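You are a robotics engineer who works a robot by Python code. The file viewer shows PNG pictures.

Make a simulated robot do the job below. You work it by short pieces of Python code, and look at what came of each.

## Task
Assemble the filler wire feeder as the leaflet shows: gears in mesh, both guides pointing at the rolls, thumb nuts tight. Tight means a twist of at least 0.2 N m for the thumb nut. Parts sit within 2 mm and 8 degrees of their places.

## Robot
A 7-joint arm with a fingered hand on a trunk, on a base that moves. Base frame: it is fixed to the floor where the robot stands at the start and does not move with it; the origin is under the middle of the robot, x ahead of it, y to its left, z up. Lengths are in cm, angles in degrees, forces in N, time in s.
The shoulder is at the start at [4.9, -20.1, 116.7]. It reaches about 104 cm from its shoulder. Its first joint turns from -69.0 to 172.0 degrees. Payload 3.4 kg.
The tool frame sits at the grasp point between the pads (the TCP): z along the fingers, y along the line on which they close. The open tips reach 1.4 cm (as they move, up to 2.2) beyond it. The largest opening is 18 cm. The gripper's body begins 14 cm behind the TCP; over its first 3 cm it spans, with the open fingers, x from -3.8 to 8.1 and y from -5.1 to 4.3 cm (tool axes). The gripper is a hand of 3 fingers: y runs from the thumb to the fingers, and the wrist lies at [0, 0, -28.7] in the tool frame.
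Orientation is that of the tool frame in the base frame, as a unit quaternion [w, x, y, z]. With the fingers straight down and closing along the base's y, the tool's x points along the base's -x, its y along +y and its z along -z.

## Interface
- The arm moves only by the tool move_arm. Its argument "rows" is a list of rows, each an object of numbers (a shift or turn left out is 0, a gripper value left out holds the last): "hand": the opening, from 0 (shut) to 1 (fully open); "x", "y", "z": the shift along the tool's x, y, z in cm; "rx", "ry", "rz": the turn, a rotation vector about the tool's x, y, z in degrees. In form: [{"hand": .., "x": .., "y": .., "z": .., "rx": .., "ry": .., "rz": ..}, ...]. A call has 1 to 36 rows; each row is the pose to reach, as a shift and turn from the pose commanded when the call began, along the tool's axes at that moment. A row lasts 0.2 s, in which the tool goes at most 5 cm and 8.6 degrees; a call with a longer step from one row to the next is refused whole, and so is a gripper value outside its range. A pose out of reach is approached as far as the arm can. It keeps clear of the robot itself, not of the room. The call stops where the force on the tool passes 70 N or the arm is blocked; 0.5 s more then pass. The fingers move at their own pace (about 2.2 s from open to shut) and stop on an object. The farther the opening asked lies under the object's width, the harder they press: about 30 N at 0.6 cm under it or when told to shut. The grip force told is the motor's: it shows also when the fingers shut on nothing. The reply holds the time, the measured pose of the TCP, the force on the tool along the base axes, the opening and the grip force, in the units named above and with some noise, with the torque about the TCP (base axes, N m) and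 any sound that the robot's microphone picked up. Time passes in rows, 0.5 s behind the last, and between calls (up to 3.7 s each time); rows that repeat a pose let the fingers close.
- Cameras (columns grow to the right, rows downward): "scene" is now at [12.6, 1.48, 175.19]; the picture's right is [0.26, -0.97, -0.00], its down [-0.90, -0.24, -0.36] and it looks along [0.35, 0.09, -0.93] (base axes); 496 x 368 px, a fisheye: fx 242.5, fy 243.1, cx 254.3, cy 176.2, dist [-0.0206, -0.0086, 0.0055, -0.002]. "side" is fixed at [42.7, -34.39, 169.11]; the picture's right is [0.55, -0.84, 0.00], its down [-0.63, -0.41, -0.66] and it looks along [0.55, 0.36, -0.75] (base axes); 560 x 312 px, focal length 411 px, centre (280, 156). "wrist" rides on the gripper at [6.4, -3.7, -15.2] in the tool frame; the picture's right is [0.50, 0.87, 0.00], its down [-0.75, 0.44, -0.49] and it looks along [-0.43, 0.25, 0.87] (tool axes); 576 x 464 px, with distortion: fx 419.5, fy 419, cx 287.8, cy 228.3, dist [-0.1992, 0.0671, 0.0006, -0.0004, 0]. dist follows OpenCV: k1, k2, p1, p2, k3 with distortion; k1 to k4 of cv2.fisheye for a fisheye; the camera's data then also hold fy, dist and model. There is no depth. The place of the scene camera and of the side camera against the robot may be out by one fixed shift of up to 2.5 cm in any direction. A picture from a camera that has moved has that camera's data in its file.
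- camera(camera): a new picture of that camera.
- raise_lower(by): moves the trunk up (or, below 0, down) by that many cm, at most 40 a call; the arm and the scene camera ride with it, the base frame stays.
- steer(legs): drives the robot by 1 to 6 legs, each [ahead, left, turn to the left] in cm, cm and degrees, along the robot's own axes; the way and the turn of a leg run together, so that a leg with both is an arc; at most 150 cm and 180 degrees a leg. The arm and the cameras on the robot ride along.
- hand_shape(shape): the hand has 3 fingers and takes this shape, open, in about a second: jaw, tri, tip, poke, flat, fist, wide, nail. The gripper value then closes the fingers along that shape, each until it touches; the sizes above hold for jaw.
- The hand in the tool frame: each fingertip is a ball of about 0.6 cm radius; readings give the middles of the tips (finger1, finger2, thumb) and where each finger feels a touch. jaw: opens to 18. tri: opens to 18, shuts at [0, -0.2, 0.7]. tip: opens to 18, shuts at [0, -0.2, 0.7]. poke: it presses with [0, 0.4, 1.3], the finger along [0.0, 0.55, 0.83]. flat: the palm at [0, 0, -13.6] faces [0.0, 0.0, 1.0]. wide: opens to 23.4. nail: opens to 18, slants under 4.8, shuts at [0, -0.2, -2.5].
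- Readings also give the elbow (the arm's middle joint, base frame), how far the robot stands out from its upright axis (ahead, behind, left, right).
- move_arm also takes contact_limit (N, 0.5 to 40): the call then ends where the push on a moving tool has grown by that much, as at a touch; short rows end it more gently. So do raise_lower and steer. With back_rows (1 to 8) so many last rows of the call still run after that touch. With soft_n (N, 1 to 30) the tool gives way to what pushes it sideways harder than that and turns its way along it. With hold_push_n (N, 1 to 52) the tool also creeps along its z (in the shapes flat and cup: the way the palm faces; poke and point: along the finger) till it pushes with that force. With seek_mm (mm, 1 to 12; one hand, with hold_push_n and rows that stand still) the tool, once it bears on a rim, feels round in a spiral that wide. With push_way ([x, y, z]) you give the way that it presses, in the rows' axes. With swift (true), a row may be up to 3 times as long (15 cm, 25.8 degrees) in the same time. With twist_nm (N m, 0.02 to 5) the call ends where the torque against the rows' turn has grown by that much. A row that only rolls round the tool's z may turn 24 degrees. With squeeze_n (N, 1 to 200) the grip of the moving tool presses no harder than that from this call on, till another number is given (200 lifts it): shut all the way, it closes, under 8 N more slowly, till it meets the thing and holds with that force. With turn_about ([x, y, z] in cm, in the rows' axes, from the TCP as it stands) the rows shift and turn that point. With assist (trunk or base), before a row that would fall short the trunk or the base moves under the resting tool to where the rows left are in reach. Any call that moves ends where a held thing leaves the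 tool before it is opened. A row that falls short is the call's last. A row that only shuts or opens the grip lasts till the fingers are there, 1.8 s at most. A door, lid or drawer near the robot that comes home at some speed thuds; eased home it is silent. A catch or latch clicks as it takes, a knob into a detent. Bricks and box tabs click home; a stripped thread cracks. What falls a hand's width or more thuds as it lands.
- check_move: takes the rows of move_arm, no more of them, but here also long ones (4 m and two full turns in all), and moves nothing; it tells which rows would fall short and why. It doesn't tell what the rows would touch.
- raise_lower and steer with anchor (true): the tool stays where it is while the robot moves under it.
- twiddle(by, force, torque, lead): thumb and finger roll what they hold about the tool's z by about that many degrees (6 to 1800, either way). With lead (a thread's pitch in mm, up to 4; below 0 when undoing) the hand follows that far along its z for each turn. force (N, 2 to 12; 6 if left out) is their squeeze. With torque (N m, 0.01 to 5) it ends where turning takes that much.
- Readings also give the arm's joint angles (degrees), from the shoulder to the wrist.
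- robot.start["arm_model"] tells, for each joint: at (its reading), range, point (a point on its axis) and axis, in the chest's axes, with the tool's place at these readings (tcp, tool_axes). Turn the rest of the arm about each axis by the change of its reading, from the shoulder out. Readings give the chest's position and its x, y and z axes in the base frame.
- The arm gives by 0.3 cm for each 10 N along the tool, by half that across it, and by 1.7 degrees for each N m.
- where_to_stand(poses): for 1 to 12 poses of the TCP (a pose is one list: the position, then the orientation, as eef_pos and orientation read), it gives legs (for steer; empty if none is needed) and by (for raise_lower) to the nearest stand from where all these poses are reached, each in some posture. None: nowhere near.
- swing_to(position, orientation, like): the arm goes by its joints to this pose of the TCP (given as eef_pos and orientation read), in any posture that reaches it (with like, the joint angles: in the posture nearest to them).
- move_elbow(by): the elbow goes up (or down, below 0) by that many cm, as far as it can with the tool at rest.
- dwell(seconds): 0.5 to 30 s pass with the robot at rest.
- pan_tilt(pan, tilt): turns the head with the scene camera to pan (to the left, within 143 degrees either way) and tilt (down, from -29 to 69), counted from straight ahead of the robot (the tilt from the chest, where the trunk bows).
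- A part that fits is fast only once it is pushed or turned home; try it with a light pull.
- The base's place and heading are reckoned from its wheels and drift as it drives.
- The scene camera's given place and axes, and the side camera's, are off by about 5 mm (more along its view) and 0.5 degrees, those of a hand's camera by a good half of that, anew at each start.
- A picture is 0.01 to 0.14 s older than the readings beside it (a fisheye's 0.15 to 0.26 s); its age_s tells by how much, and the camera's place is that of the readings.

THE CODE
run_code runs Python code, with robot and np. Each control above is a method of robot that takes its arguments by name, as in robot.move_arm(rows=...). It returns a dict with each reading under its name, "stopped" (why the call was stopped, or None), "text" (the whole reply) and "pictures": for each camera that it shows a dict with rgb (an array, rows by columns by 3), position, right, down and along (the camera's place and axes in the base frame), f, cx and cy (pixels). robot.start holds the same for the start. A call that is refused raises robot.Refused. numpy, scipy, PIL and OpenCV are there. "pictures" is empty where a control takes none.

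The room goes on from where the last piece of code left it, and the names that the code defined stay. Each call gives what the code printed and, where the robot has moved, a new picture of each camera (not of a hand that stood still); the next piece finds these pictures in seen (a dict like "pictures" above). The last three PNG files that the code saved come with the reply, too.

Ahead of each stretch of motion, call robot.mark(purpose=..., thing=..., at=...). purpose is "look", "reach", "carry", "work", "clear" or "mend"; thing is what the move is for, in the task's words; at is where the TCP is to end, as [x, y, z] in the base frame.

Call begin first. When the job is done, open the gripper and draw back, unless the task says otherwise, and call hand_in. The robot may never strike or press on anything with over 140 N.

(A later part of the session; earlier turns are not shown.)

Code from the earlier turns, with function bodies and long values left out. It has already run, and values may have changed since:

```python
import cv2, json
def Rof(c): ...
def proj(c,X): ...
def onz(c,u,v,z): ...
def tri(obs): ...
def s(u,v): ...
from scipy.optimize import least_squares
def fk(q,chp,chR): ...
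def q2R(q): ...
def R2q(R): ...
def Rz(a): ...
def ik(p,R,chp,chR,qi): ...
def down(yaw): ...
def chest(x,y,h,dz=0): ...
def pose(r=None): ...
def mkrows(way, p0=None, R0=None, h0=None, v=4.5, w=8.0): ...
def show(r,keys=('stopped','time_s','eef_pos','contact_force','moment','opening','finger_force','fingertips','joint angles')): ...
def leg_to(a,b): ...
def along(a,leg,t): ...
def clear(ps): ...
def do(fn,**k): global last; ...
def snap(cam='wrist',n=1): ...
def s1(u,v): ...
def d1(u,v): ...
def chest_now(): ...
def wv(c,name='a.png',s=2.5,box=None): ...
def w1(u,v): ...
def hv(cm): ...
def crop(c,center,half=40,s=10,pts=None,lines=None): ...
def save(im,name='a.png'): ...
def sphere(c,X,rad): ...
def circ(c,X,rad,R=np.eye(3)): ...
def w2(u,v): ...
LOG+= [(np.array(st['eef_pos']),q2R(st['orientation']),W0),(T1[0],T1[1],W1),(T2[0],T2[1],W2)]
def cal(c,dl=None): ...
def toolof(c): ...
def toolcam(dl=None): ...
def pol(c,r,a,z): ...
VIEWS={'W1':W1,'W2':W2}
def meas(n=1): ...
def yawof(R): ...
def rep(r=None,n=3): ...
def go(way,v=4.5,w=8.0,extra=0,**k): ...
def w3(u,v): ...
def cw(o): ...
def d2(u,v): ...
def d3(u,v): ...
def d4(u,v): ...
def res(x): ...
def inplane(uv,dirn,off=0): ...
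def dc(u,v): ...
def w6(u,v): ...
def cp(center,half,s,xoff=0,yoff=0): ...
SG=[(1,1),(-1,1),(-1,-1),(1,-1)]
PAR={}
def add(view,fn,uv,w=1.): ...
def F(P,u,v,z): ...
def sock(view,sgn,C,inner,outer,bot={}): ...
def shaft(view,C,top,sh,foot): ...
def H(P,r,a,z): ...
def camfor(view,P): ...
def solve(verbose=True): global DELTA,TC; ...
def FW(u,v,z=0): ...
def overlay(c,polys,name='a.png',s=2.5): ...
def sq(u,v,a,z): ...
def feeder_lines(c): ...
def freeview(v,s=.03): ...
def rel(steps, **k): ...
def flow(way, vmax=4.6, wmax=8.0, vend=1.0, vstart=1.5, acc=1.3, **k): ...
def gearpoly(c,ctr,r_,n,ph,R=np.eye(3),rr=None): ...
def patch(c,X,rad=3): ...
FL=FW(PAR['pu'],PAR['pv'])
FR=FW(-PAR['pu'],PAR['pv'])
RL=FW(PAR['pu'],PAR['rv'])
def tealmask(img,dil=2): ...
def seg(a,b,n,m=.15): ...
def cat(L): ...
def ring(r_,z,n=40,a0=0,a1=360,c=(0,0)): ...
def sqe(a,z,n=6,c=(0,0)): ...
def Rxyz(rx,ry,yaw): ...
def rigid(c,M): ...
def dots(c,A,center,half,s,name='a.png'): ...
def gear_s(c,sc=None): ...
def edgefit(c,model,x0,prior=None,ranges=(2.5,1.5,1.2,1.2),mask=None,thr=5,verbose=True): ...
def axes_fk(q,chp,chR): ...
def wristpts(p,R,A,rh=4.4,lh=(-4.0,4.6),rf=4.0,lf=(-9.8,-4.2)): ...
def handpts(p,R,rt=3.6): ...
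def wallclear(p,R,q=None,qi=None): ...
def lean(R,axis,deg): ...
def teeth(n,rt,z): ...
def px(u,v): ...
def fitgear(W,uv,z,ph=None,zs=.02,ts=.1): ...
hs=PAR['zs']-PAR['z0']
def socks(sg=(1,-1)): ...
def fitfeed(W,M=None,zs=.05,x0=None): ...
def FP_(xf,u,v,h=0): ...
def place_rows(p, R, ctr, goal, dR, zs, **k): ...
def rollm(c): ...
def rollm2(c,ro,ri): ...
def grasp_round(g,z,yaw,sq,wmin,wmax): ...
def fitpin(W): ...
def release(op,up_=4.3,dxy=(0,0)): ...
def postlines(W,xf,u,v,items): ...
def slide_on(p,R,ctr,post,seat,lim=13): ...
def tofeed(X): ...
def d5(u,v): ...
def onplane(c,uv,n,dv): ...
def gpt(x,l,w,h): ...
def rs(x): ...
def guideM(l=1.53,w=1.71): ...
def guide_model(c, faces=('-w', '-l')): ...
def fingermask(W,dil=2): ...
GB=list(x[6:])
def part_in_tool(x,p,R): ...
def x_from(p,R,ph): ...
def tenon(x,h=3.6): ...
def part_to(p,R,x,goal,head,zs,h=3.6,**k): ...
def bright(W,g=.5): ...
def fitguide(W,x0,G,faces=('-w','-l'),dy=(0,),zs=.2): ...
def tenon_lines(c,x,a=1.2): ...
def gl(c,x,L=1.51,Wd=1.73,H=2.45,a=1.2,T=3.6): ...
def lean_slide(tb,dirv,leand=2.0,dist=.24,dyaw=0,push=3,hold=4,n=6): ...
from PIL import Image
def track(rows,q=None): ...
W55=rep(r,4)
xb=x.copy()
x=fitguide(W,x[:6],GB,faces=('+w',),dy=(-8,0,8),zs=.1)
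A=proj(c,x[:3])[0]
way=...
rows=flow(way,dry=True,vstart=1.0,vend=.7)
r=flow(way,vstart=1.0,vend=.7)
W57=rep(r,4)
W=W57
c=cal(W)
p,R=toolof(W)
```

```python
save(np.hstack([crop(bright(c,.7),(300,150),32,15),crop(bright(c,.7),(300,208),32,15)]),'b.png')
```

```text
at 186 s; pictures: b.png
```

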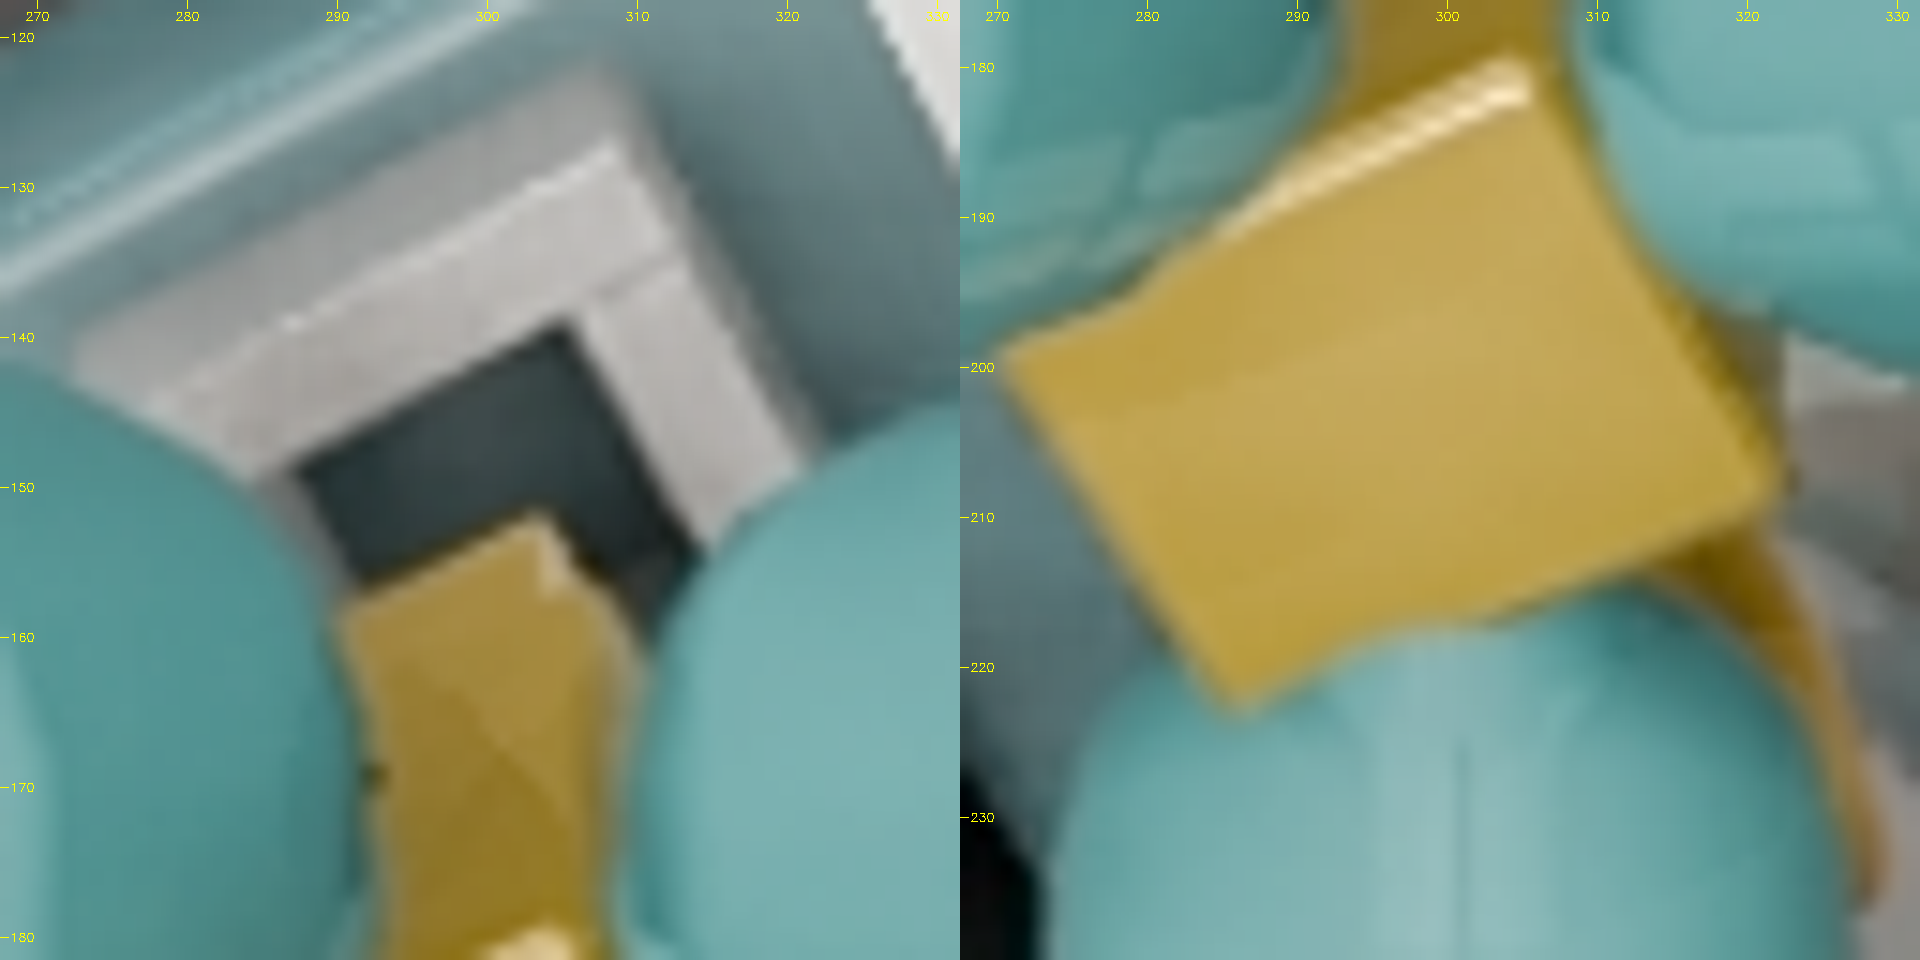

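```python
Wup=LOG[-3][2];print(toolof(Wup)[0])
def gm2(c,part='all'):
    # x: pose6, Lt,Wt (top face), a (tenon), T, hn, rn, rt, lc, lt
    def f(x):
        R=Rxyz(x[4],x[5],x[3]);o=x[:3];L,Wd,a,T,hn,rn,rt,lc,lt=x[6:15]
        V_=[(i*L/2,j*Wd/2,0) for i,j in SG];E=[seg(V_[k],V_[(k+1)%4],12,.08) for k in range(4)]
        E.append(seg((-a/2,-a/2,-T),(-a/2,a/2,-T),14,.1))
        E.append(seg((-a/2,a/2,-T),(-a/2+.22,a/2,-T),5,.25))
        vd=R.T@(o+R@np.array([1.8,0,-hn])-c['position']);n=np.cross([1,0,0],vd);n/=np.linalg.norm(n)
        for s_ in(1,-1):
            a_=np.array([L/2+.45,0,-hn])+s_*rn*n;m=np.array([lc,0,-hn])+s_*rn*n;t=np.array([lt,0,-hn])+s_*rt*n
            E+=[seg(a_,m,6),seg(m,t,8)]
        E.append(seg(np.array([lt,0,-hn])-rt*n,np.array([lt,0,-hn])+rt*n,4,.3))
        M=cat(E);return proj(c,M[0]@R.T+o),proj(c,M[1]@R.T+o)
    return f
cu=cal(Wup)
xi=np.r_[116.29,1.09,89.72,-62.7,0,0,1.45,1.65,1.2,3.6,1.48,.365,.19,2.07,2.94]
xu=edgefit(bright(Wup,.7),gm2(cu),xi,prior=[1,1,.05,10,.01,.01,.1,.1,.01,.1,.05,.05,.05,.2,.2],ranges=(2,1.5,1.2),mask=fingermask(Wup,1),thr=3)
im1=crop(bright(cu,.7),(302,192),50,10,pts=gm2(cu)(xu)[0])
ph=part_in_tool(xu,*toolof(Wup));p,R=toolof(W57);c=cal(W57)
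best=None
for rx in(-4,0,4):
  for ry in (-6,-3,0,3):
    xi=np.r_[onz(c,296,203,p[2]-.15),-10,rx,ry,xu[6:]]
    xx=edgefit(bright(W57,.7),gm2(c),xi,prior=[1,1,.1,10,10,10]+[.0005]*9,ranges=(3,2,1.5,1.2),mask=fingermask(W57,1),thr=3,verbose=False)
    sc=np.sum(np.abs(np.nan_to_num(edgefit.e,nan=9))<.4)
    if best is None or sc>best[0]: best=(sc,xx)
x=best[1];print(best[0],x[:6],'tcp',p, 'tenon',tenon(x,xu[9]))
im2=crop(bright(c,.7),(302,192),50,10,pts=gm2(c)(x)[0])
save(np.hstack([im1,im2]),'c.png')
```

```text
[116.36   1.26  89.9 ]
fit [116.299, 1.052, 89.725, -62.472, 0.0, -0.0, 1.485, 1.669, 1.2, 3.588, 1.527, 0.368, 0.187, 2.049, 2.972] n 85 / 99 med 0.19
46 [51.22 -4.44 96.02 -8.71  4.2  -4.34] tcp [51.02 -3.98 96.18] tenon [51.49 -4.18 92.45]
at 186 s; pictures: c.png
```

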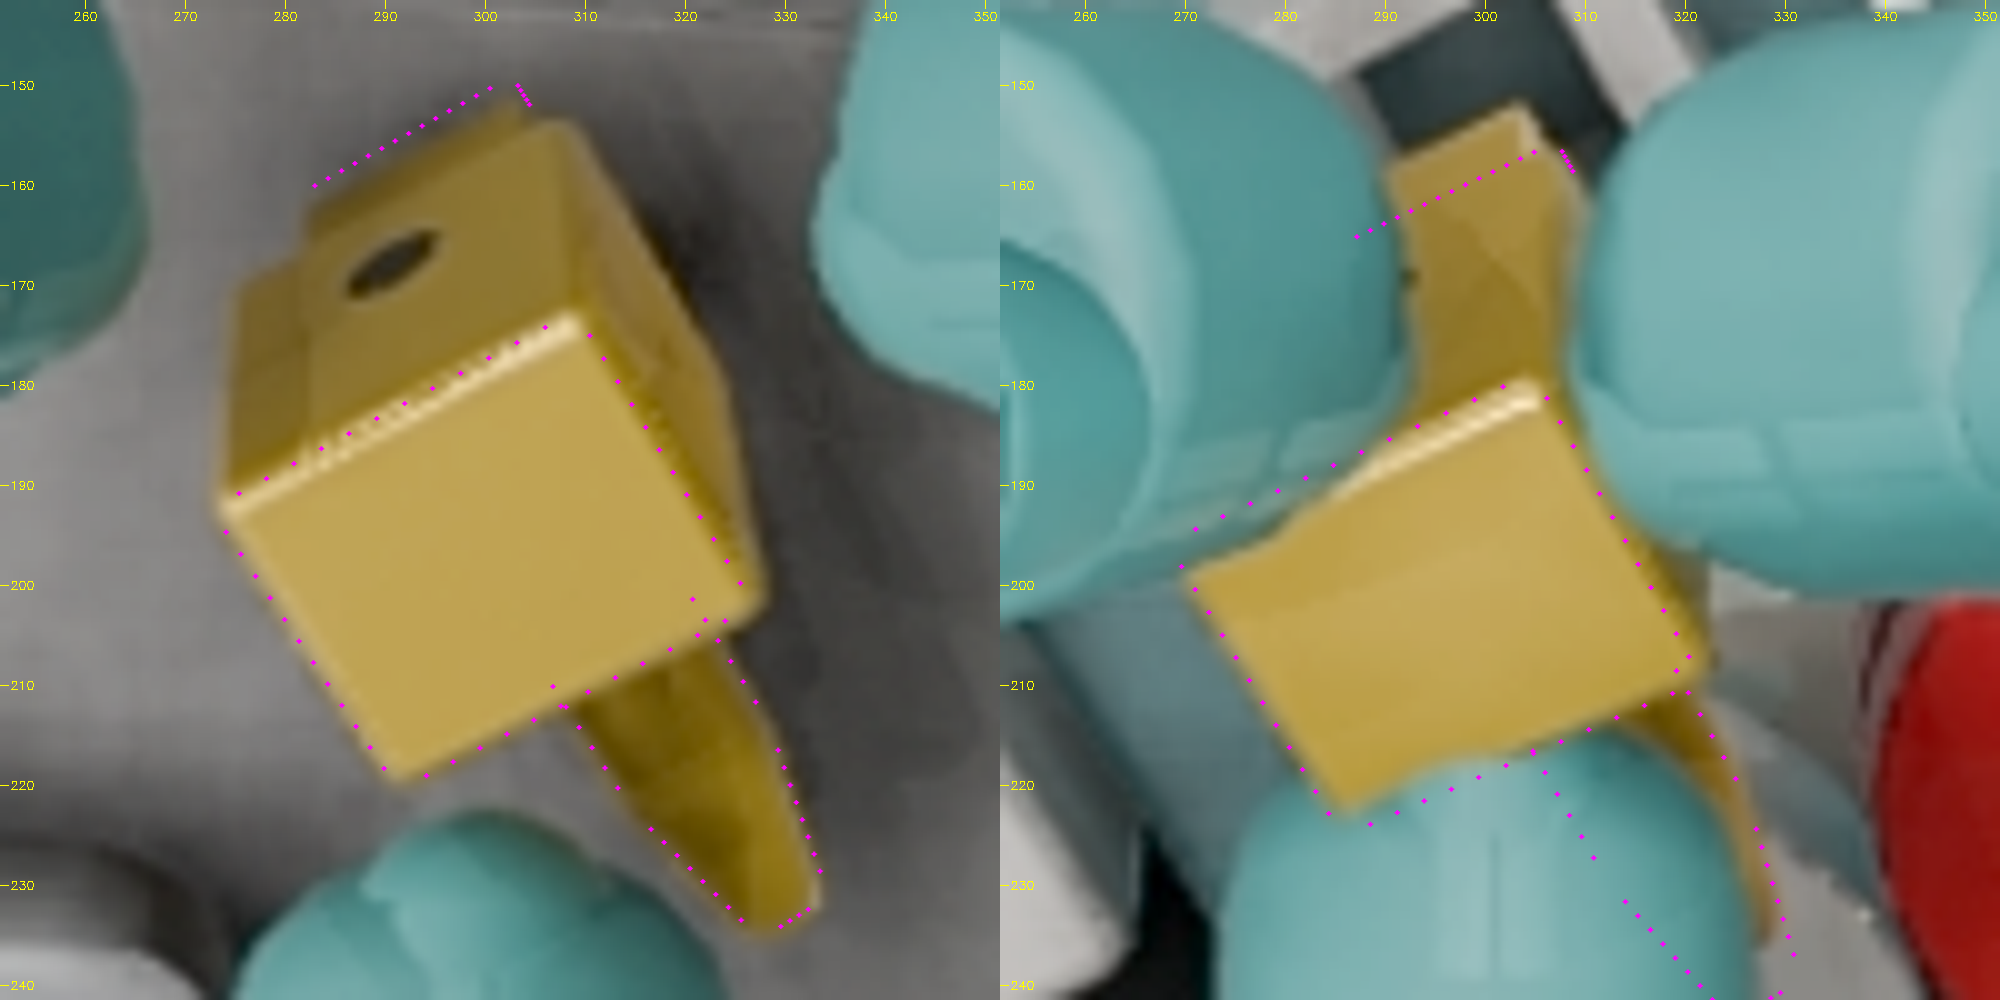

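```python
f1=cp((302,192),50,10);f2=cp((302,192),50,10,1000)
obsU=dict(A=f1(218,505),B=f1(575,312),C=f1(765,603),D=f1(397,790),T=f1(517,100),T2=f1(305,210),N=f1(820,905))
# back-project the upright picture to get model points
zt=89.66
Rg=Rz(-62.5);P_={k:onz(cu,*obsU[k],zt) for k in 'ABCD'};o=np.mean(list(P_.values()),0)
for k in 'ABCD': print(k,Rg.T@(P_[k]-o))
for T_ in(3.2,3.3,3.4,3.5,3.6):
    print(T_,[ (Rg.T@(onz(cu,*obsU[k],zt-T_)-o)).round(3) for k in('T','T2')])
print('N',Rg.T@(onz(cu,*obsU['N'],zt-1.5)-o))
c55=cal(W55);g1=cp(proj(c55,xb[:3])[0]+[2,3],45,11,990)
o55=dict(A=g1(1215,428),B=g1(1556,222),C=g1(1735,520),D=g1(1393,700),T=g1(1515,72),T2=g1(1302,192),N=g1(1805,848))
for k in o55: print(k,tri([(cu,*obsU[k]),(c55,*o55[k])]))
P5={k:onz(c55,*o55[k],zt) for k in 'ABCD'};o5=np.mean(list(P5.values()),0);print(o,o5)
for k in 'ABCD': print(k,Rg.T@(P5[k]-o5))
for T_ in(3.2,3.3,3.4,3.5,3.6):
    print(T_,[ (Rg.T@(onz(c55,*o55[k],zt-T_)-o5)).round(3) for k in('T','T2')])
```

```text
A [-0.75 -0.82  0.  ]
B [-0.75  0.82  0.  ]
C [0.75 0.86 0.  ]
D [ 0.74 -0.86  0.  ]
3.2 [array([-0.62,  0.6 , -3.2 ]), array([-0.65, -0.52, -3.2 ])]
3.3 [array([-0.58,  0.59, -3.3 ]), array([-0.62, -0.54, -3.3 ])]
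3.4 [array([-0.55,  0.57, -3.4 ]), array([-0.59, -0.56, -3.4 ])]
3.5 [array([-0.52,  0.56, -3.5 ]), array([-0.55, -0.58, -3.5 ])]
3.6 [array([-0.49,  0.55, -3.6 ]), array([-0.52, -0.6 , -3.6 ])]
N [ 2.96  0.12 -1.5 ]
A (array([115.29,   1.36,  89.77]), [0.9, 0.8])
B (array([116.73,   2.32,  90.27]), [1.3, 1.1])
C (array([117.46,   0.8 ,  89.73]), [0.8, 0.7])
D (array([115.95,   0.23,  90.14]), [1.2, 1.1])
T (array([116.62,   2.06,  87.05]), [1.5, 1.3])
T2 (array([115.6 ,   1.39,  86.55]), [0.9, 0.8])
N (array([117.8 ,  -1.29,  88.59]), [1.0, 0.8])
[116.32   1.03  89.66] [116.4    1.06  89.66]
A [-0.72 -0.84  0.  ]
B [-0.77  0.84  0.  ]
C [0.76 0.84 0.  ]
D [ 0.73 -0.84  0.  ]
3.2 [array([-0.61,  0.65, -3.2 ]), array([-0.62, -0.53, -3.2 ])]
3.3 [array([-0.58,  0.64, -3.3 ]), array([-0.59, -0.55, -3.3 ])]
3.4 [array([-0.56,  0.63, -3.4 ]), array([-0.57, -0.57, -3.4 ])]
3.5 [array([-0.53,  0.61, -3.5 ]), array([-0.54, -0.58, -3.5 ])]
3.6 [array([-0.51,  0.6 , -3.6 ]), array([-0.52, -0.6 , -3.6 ])]
at 186 s; pictures: none, as the robot has not moved
```

```python
GM=dict(A=(-.745,-.83,0),B=(-.755,.83,0),C=(.755,.85,0),D=(.735,-.85,0),T=(-.57,.59,-3.36),N=(2.96,.12,-1.5))
def posefit(c,obs,x0,zs=.15,wts={}):
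    def rs(x):
        R=Rxyz(x[4],x[5],x[3]);e=[(proj(c,x[:3]+R@np.array(GM[k]))[0]-obs[k])*wts.get(k,1) for k in obs]
        return np.r_[np.concatenate(e),(x[2]-x0[2])/zs*.5]
    s=least_squares(rs,x0);print('pose',s.x.round(2).tolist(),'res',s.fun.round(1).tolist());return s.x
o57=dict(A=f2(1180,565),B=f2(1530,378),C=f2(1712,668),D=f2(1343,815),T=f2(1520,98),N=f2(1775,935))
x=posefit(c,o57,np.r_[51.2,-4.4,p[2]-.2,-9,0,0],wts=dict(A=.5,N=.5))
print('tenon',tenon(x,3.36))
su,sv,si=PAR['su'],PAR['sv'],PAR['si']
M=cat([seg((-su-si/2,sv-si/2,hs),(-su-si/2,sv+si/2,hs),10),seg((-su-si/2,sv+si/2,hs),(-su+si*.25,sv+si/2,hs),8)])
xf=fitfeed(W57,M,zs=.02)
sk=FP_(xf,-su,sv,hs);print('socket',sk)
print('posts',[onz(c,*px(*uv),z) for uv,z in(((1062,803),94.57),((953,577),93.85),((896,843),93.85))],FL,FR,RL)
xx=np.r_[x,1.49,1.68,1.16,3.36,xu[10:]]
save(crop(bright(c,.7),(302,182),60,9,pts=np.vstack([gm2(c)(xx)[0],rigid(c,M)(xf)[0]])),'c.png')
```

```text
pose [51.25, -4.44, 95.94, -8.36, 5.28, 1.97] res [-0.5, -0.9, 0.3, -0.1, -0.2, 0.0, 0.1, 0.7, 0.1, 0.1, 0.0, -0.7, -0.1]
tenon [51.14 -4.13 92.6 ]
fit [59.07, -0.446, 89.987, -7.878, 0.0, -0.0] n 18 / 18 med 0.06
socket [51.15 -3.97 91.13]
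posts [array([61.65, -3.48, 94.57]), array([55.76, -2.63, 93.85]), array([61.02, -7.24, 93.85])] [61.64 -3.39  0.  ] [55.73 -2.58  0.  ] [61.11 -7.23  0.  ]
at 186 s; pictures: c.png
```

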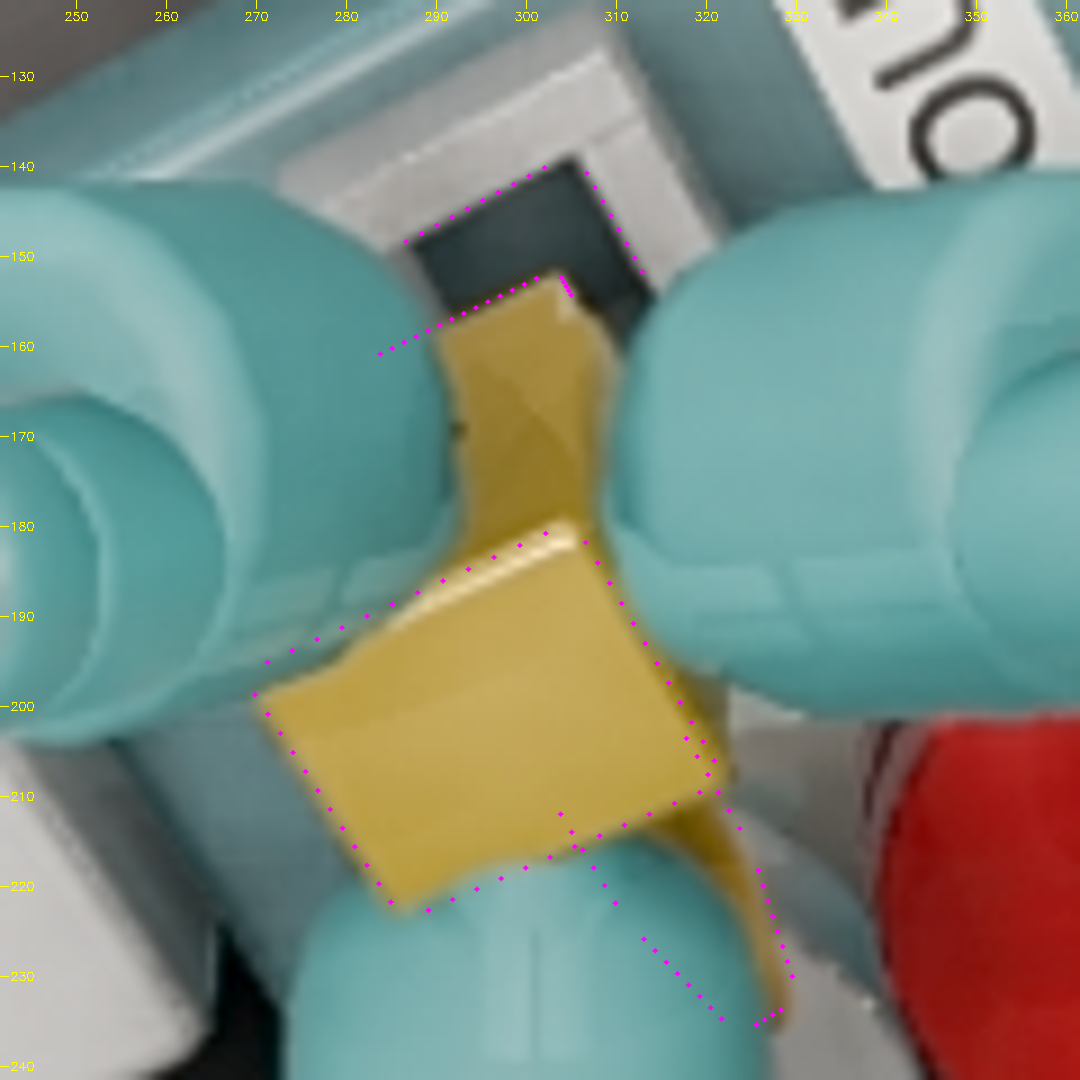

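```python
r=part_to(p,R,x,sk,-7.85,[(91.9,.35),(91.38,.3)],h=3.36)
W58=rep(r,4);VIEWS['W58']=W58;ph=part_in_tool(x,p,R)
c=cal(W58);p,R=toolof(W58);x=x_from(p,R,ph);print(x,tenon(x,3.36))
xx=np.r_[x,1.49,1.68,1.16,3.36,xu[10:]]
save(np.hstack([crop(bright(c,.7),(300,155),32,15,pts=gm2(c)(xx)[0]),crop(bright(c,.7),(300,208),32,15,pts=gm2(c)(xx)[0])]),'c.png')
```

```text
stop None | t 187.5 | tcp [51.01 -3.43 95.04] yaw -66.81 tilt [ 2.09 -4.87] | F [0.3, -0.5, -0.9] M [0.01, -0.01, 0.01] | open 1.49 grip 10.0 [[0.77, 0.52, 0.61], [-1.43, 0.81, 0.79], [-0.07, -1.02, 0.63]]
    ['touch: [[0.49, 0.31, 0.56], [-1.11, 0.54, 0.69], [-0.1, -0.78, 0.68]]', "joints allow a turn about the tool's z of: [250.0, -90.0]"]
[51.25 -3.91 94.85 -7.78  0.29 -0.18] [51.26 -3.89 91.49]
at 187 s; pictures: scene, wrist, side, c.png
```

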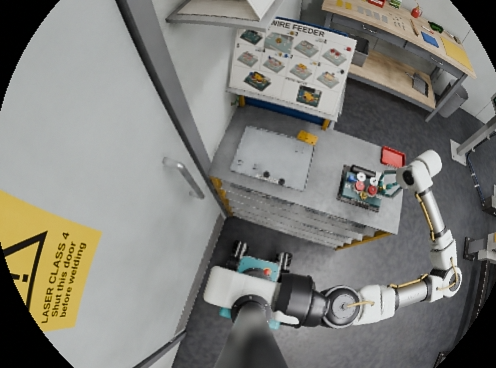

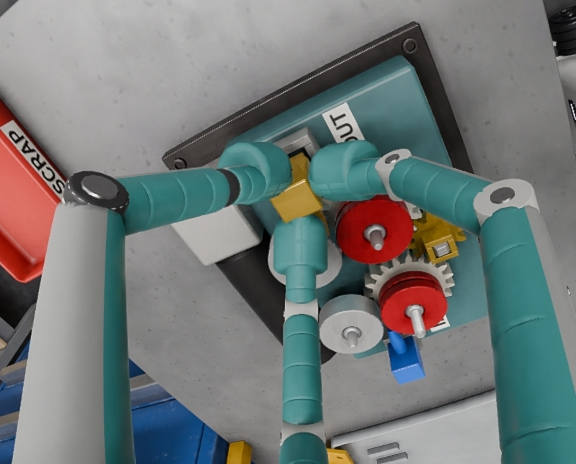

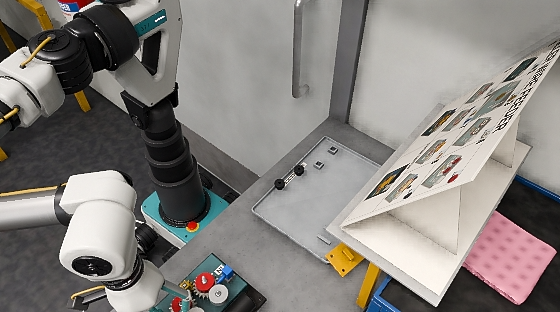

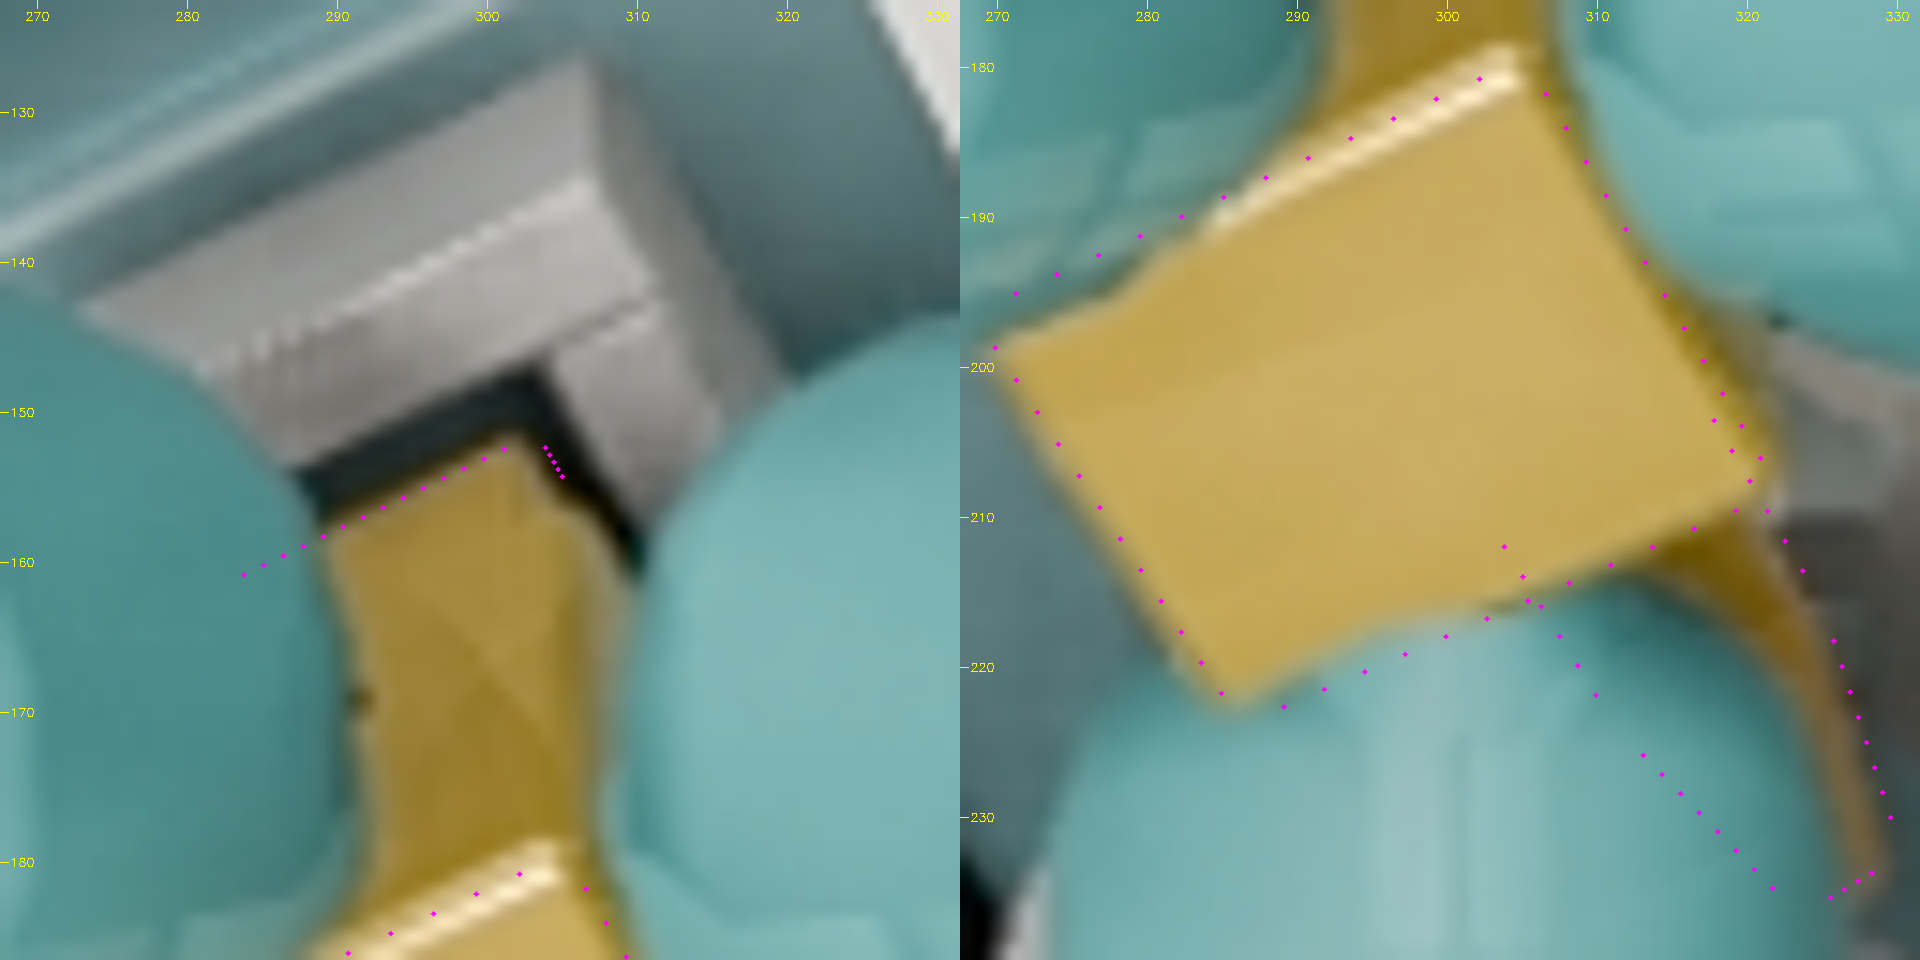

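```python
g1=cp((300,155),32,15);g2=cp((300,208),32,15,960)
o58=dict(A=g2(982,340),B=g2(1515,45),C=g2(1785,468),D=g2(1228,716),T=g1(517,430),N=g2(1885,900))
x=posefit(c,o58,x,zs=.08,wts=dict(A=.5,N=.5,T=2))
xf=fitfeed(W58,M,zs=.02,x0=xf);sk=FP_(xf,-su,sv,hs)
print('tenon',tenon(x,3.36),'socket',sk,'diff (u,v,z)',Rz(7.85)@(tenon(x,3.36)-sk))
ic=onz(c,*g1(543,360),sk[2]);tc=x[:3]+Rxyz(x[4],x[5],x[3])@np.array(GM['T']);print('corner gap',Rz(7.85)@(tc-ic))
```

```text
pose [51.21, -3.89, 94.88, -7.37, -0.88, -0.01] res [-0.4, -1.1, -0.1, -0.2, -0.1, 0.7, 0.5, 0.3, -0.0, 0.2, -0.2, -1.1, 0.2]
fit [59.115, -0.35, 89.987, -7.861, 0.0, 0.0] n 16 / 18 med 0.07
tenon [51.21 -3.94 91.52] socket [51.19 -3.88 91.13] diff (u,v,z) [ 0.02 -0.06  0.39]
corner gap [ 0.04 -0.1   0.38]
at 187 s; pictures: none, as the robot has not moved
```

```python
dd=Rz(-7.85)@np.array([-.01,.055,0])
r=rel([(dd[0],dd[1],-.15,-.3,None,.15),(dd[0],dd[1],-.6,-.3,None,.15),(dd[0],dd[1],-1.55,-.3,None,.25)],contact_limit=5)
W=rep(r,3);c=cal(W)
save(np.hstack([crop(bright(c,.7),(300,155),32,15),crop(bright(c,.7),(300,208),32,15)]),'c.png')
```

```text
stop stopped in row 9: the force on the tool changed by as much as was asked; the commanded pose now lies on the row's line, as far along as the tool got | t 190.0 | tcp [50.99 -3.39 93.82] yaw -66.78 tilt [ 2.02 -4.83] | F [-1.4, 0.7, 0.9] M [0.0, 0.0, 0.02] | open 1.59 grip 10.1 [[0.77, 0.52, 0.61], [-1.24, 0.73, 0.56], [-0.04, -1.26, 0.78]]
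    ['touch: [[0.52, 0.29, 0.57], [-1.07, 0.48, 0.72], [-0.2, -0.88, 0.71]]', "joints allow a turn about the tool's z of: [250.0, -90.0]", "stopped in row 9: the force on the tool changed by as much as was asked; the commanded pose now lies on the row's line, as far along as the tool got"]
at 190 s; pictures: scene, wrist, side, c.png
```

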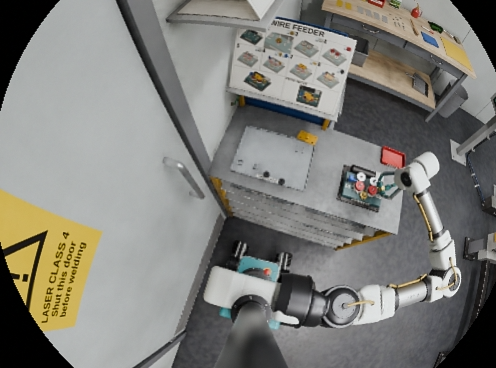

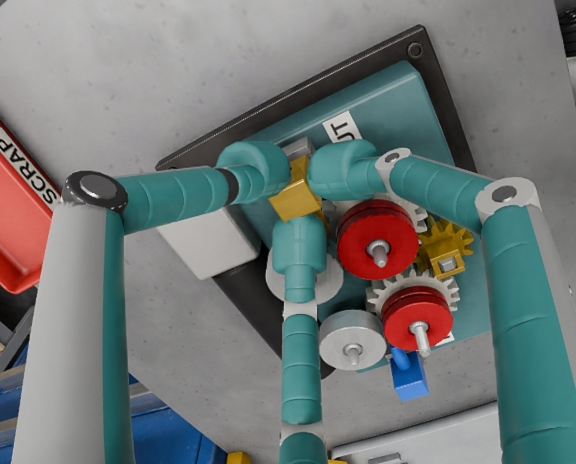

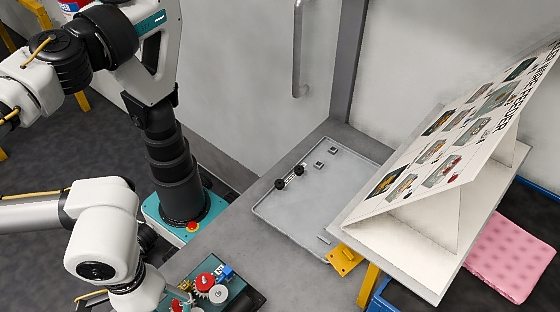

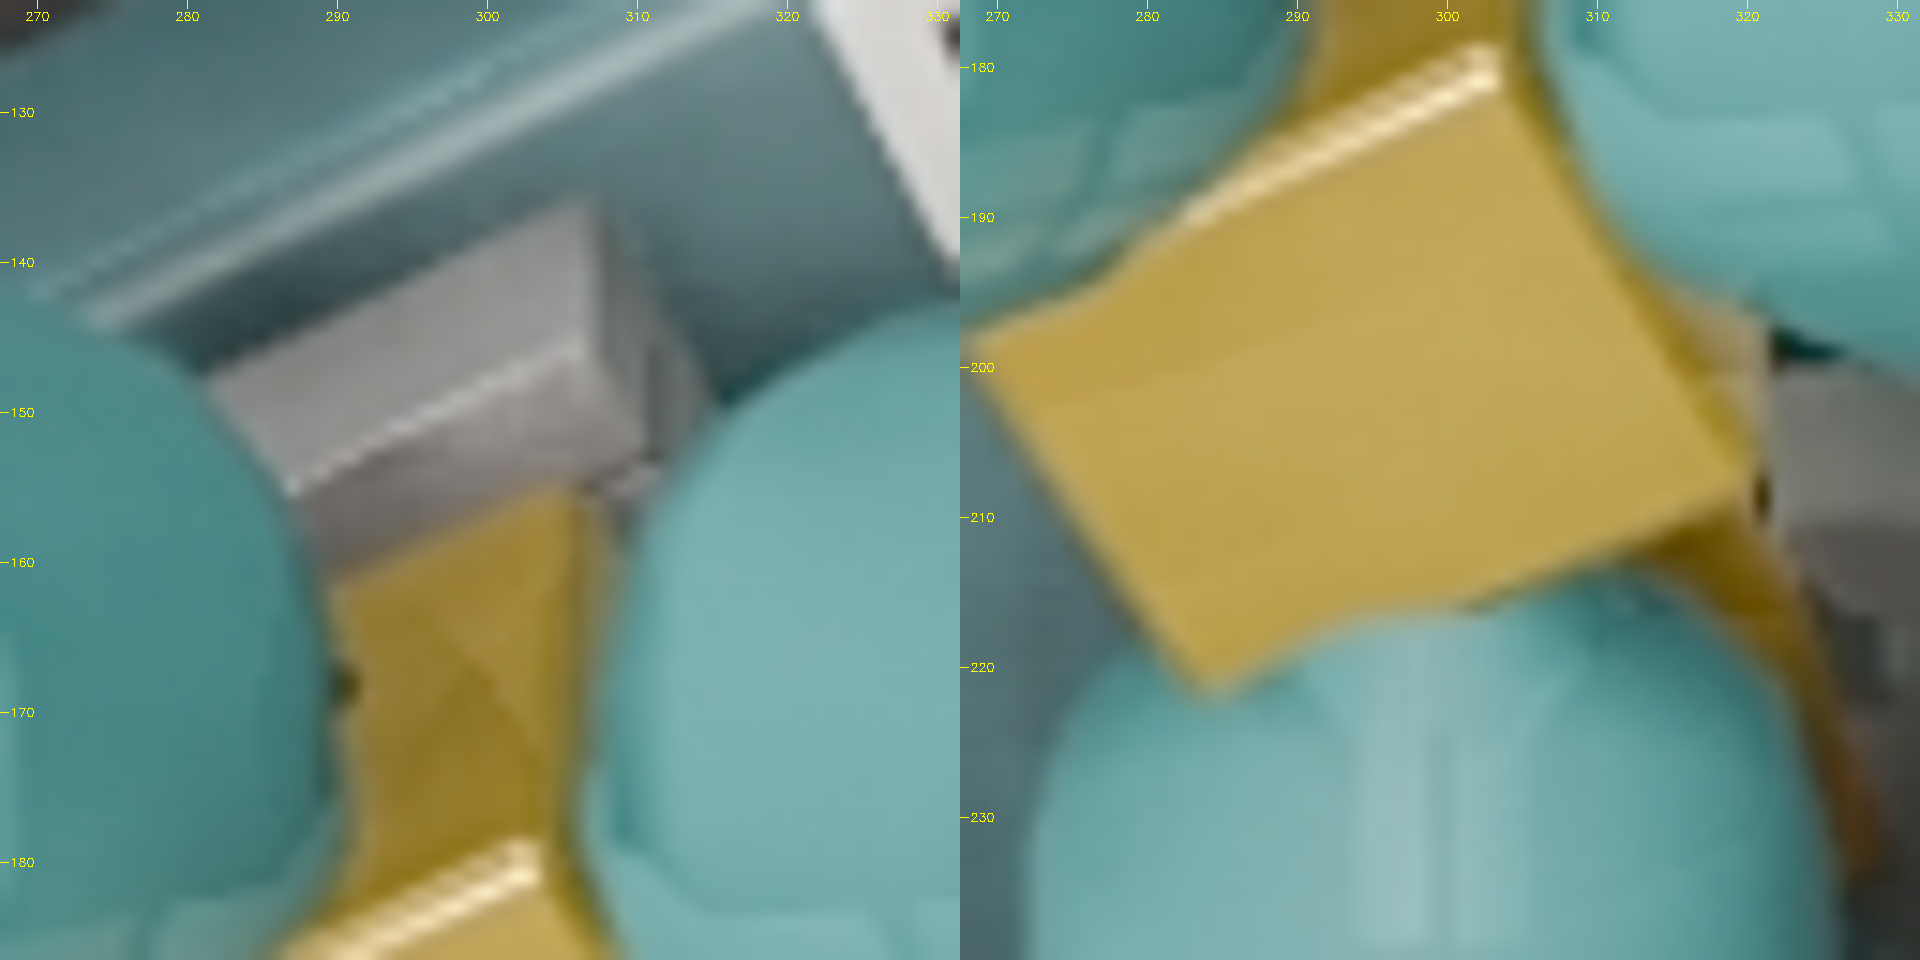

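```python
r=do('move_arm',rows=[dict(x=0.0)]*4,hold_push_n=6,push_way=(toolof(W)[1].T@np.array([0,0,-1.])).tolist())
W=rep(r,1)
assert r['stopped'] is None and 93.4<r['eef_pos'][2]<93.95
robot.mark(purpose='clear',thing='brass guide',at=[51.0,-3.3,98.6])
r=release(2.8,4.9,(-0.05,0.05))
W59=rep(r,4);VIEWS['W59']=W59
wv(W59,'d.png')
```

```text
stop None | t 191.0 | tcp [51.07 -3.41 93.83] yaw -66.79 tilt [ 2.07 -4.95] | F [-0.3, 1.7, 5.1] M [0.01, -0.02, -0.04] | open 1.59 grip 9.5 [[0.77, 0.52, 0.61], [-1.24, 0.73, 0.56], [-0.04, -1.26, 0.78]]
    ['mean force: [-0.64, 1.31, 3.42]', 'touch: [[0.5, 0.28, 0.62], [-1.09, 0.62, 0.82], [-0.22, -0.93, 0.68]]', "joints allow a turn about the tool's z of: [250.0, -90.0]"]
stop None | t 194.4 | tcp [51.06 -3.35 98.38] yaw -66.85 tilt [ 2.12 -4.9 ] | F [0.2, 0.4, -0.1] M [-0.01, 0.01, -0.02] | open 2.83 grip 0.0 [[1.68, 1.03, 0.73], [-1.76, 0.96, 0.68], [-0.02, -1.98, 0.65]]
    ["joints allow a turn about the tool's z of: [250.0, -90.0]"]
at 194 s; pictures: scene, wrist, side, d.png
```

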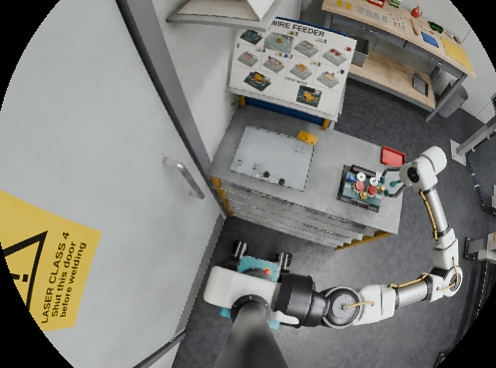

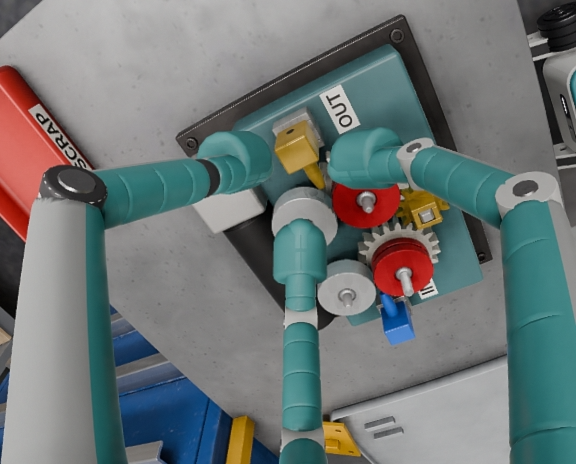

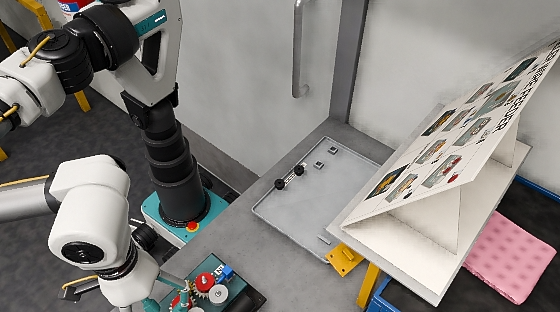

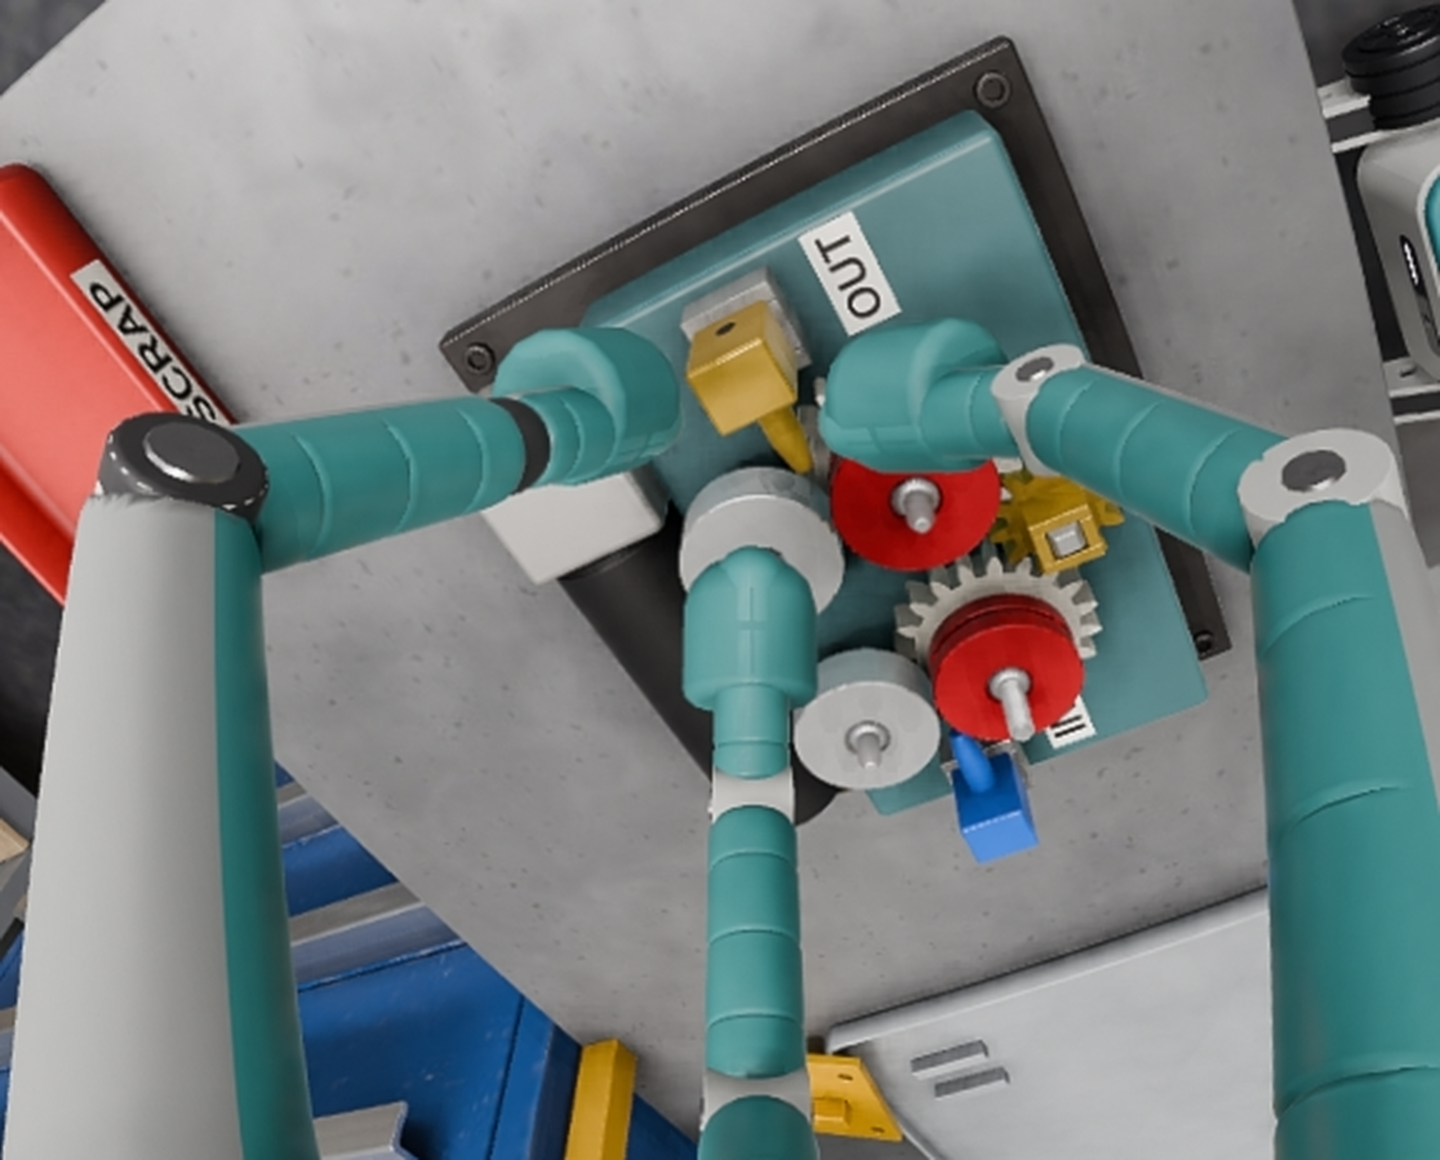

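```python
W=W59;c=cal(W)
M=cat([sqe(PAR['so'],hs,7,(-su,sv))])
xf=fitfeed(W,M,zs=.03)
x0=np.r_[FP_(xf,-su,sv,hs+2.47),-7.85,0,0]
A=proj(c,x0[:3])[0]
so=[proj(c,[FP_(xf,-su+i*PAR['so']/2,sv+j*PAR['so']/2,hs) for i,j in SG+SG[:1]])]
save(crop(bright(c,.7),A+[0,-5],45,10,lines=gl(c,x0)[:2]+so),'a.png')
Cc=np.array([85,-23.5,87.8]);ims=[];names=[]
for k,Wv in VIEWS.items():
    cc=cal(Wv);Xc=Rof(cc)@(Cc-cc['position'])
    if Xc[2]<=0 or np.hypot(Xc[0],Xc[1])/Xc[2]>1.0: continue
    uv=proj(cc,Cc)[0]
    if 0<uv[0]<576 and 0<uv[1]<464:
        im=np.array(Image.fromarray(crop(cc,uv,70,3)));cv2.putText(im,k+' %.0f'%np.linalg.norm(Xc),(10,400),0,.9,(255,0,0),2);ims.append(im);names.append(k)
print(names)
while len(ims)%4: ims.append(ims[0]*0)
save(np.vstack([np.hstack(ims[i:i+4]) for i in range(0,len(ims),4)]),'b.png')
```

```text
fit [59.119, -0.346, 89.989, -7.773, -0.0, 0.001] n 18 / 28 med 0.06
['W1', 'W6', 'W7', 'W8', 'W9', 'W10', 'W14', 'W17', 'W22', 'W26', 'W28', 'W31', 'W37', 'W42', 'W59']
at 194 s; pictures: a.png, b.png
```

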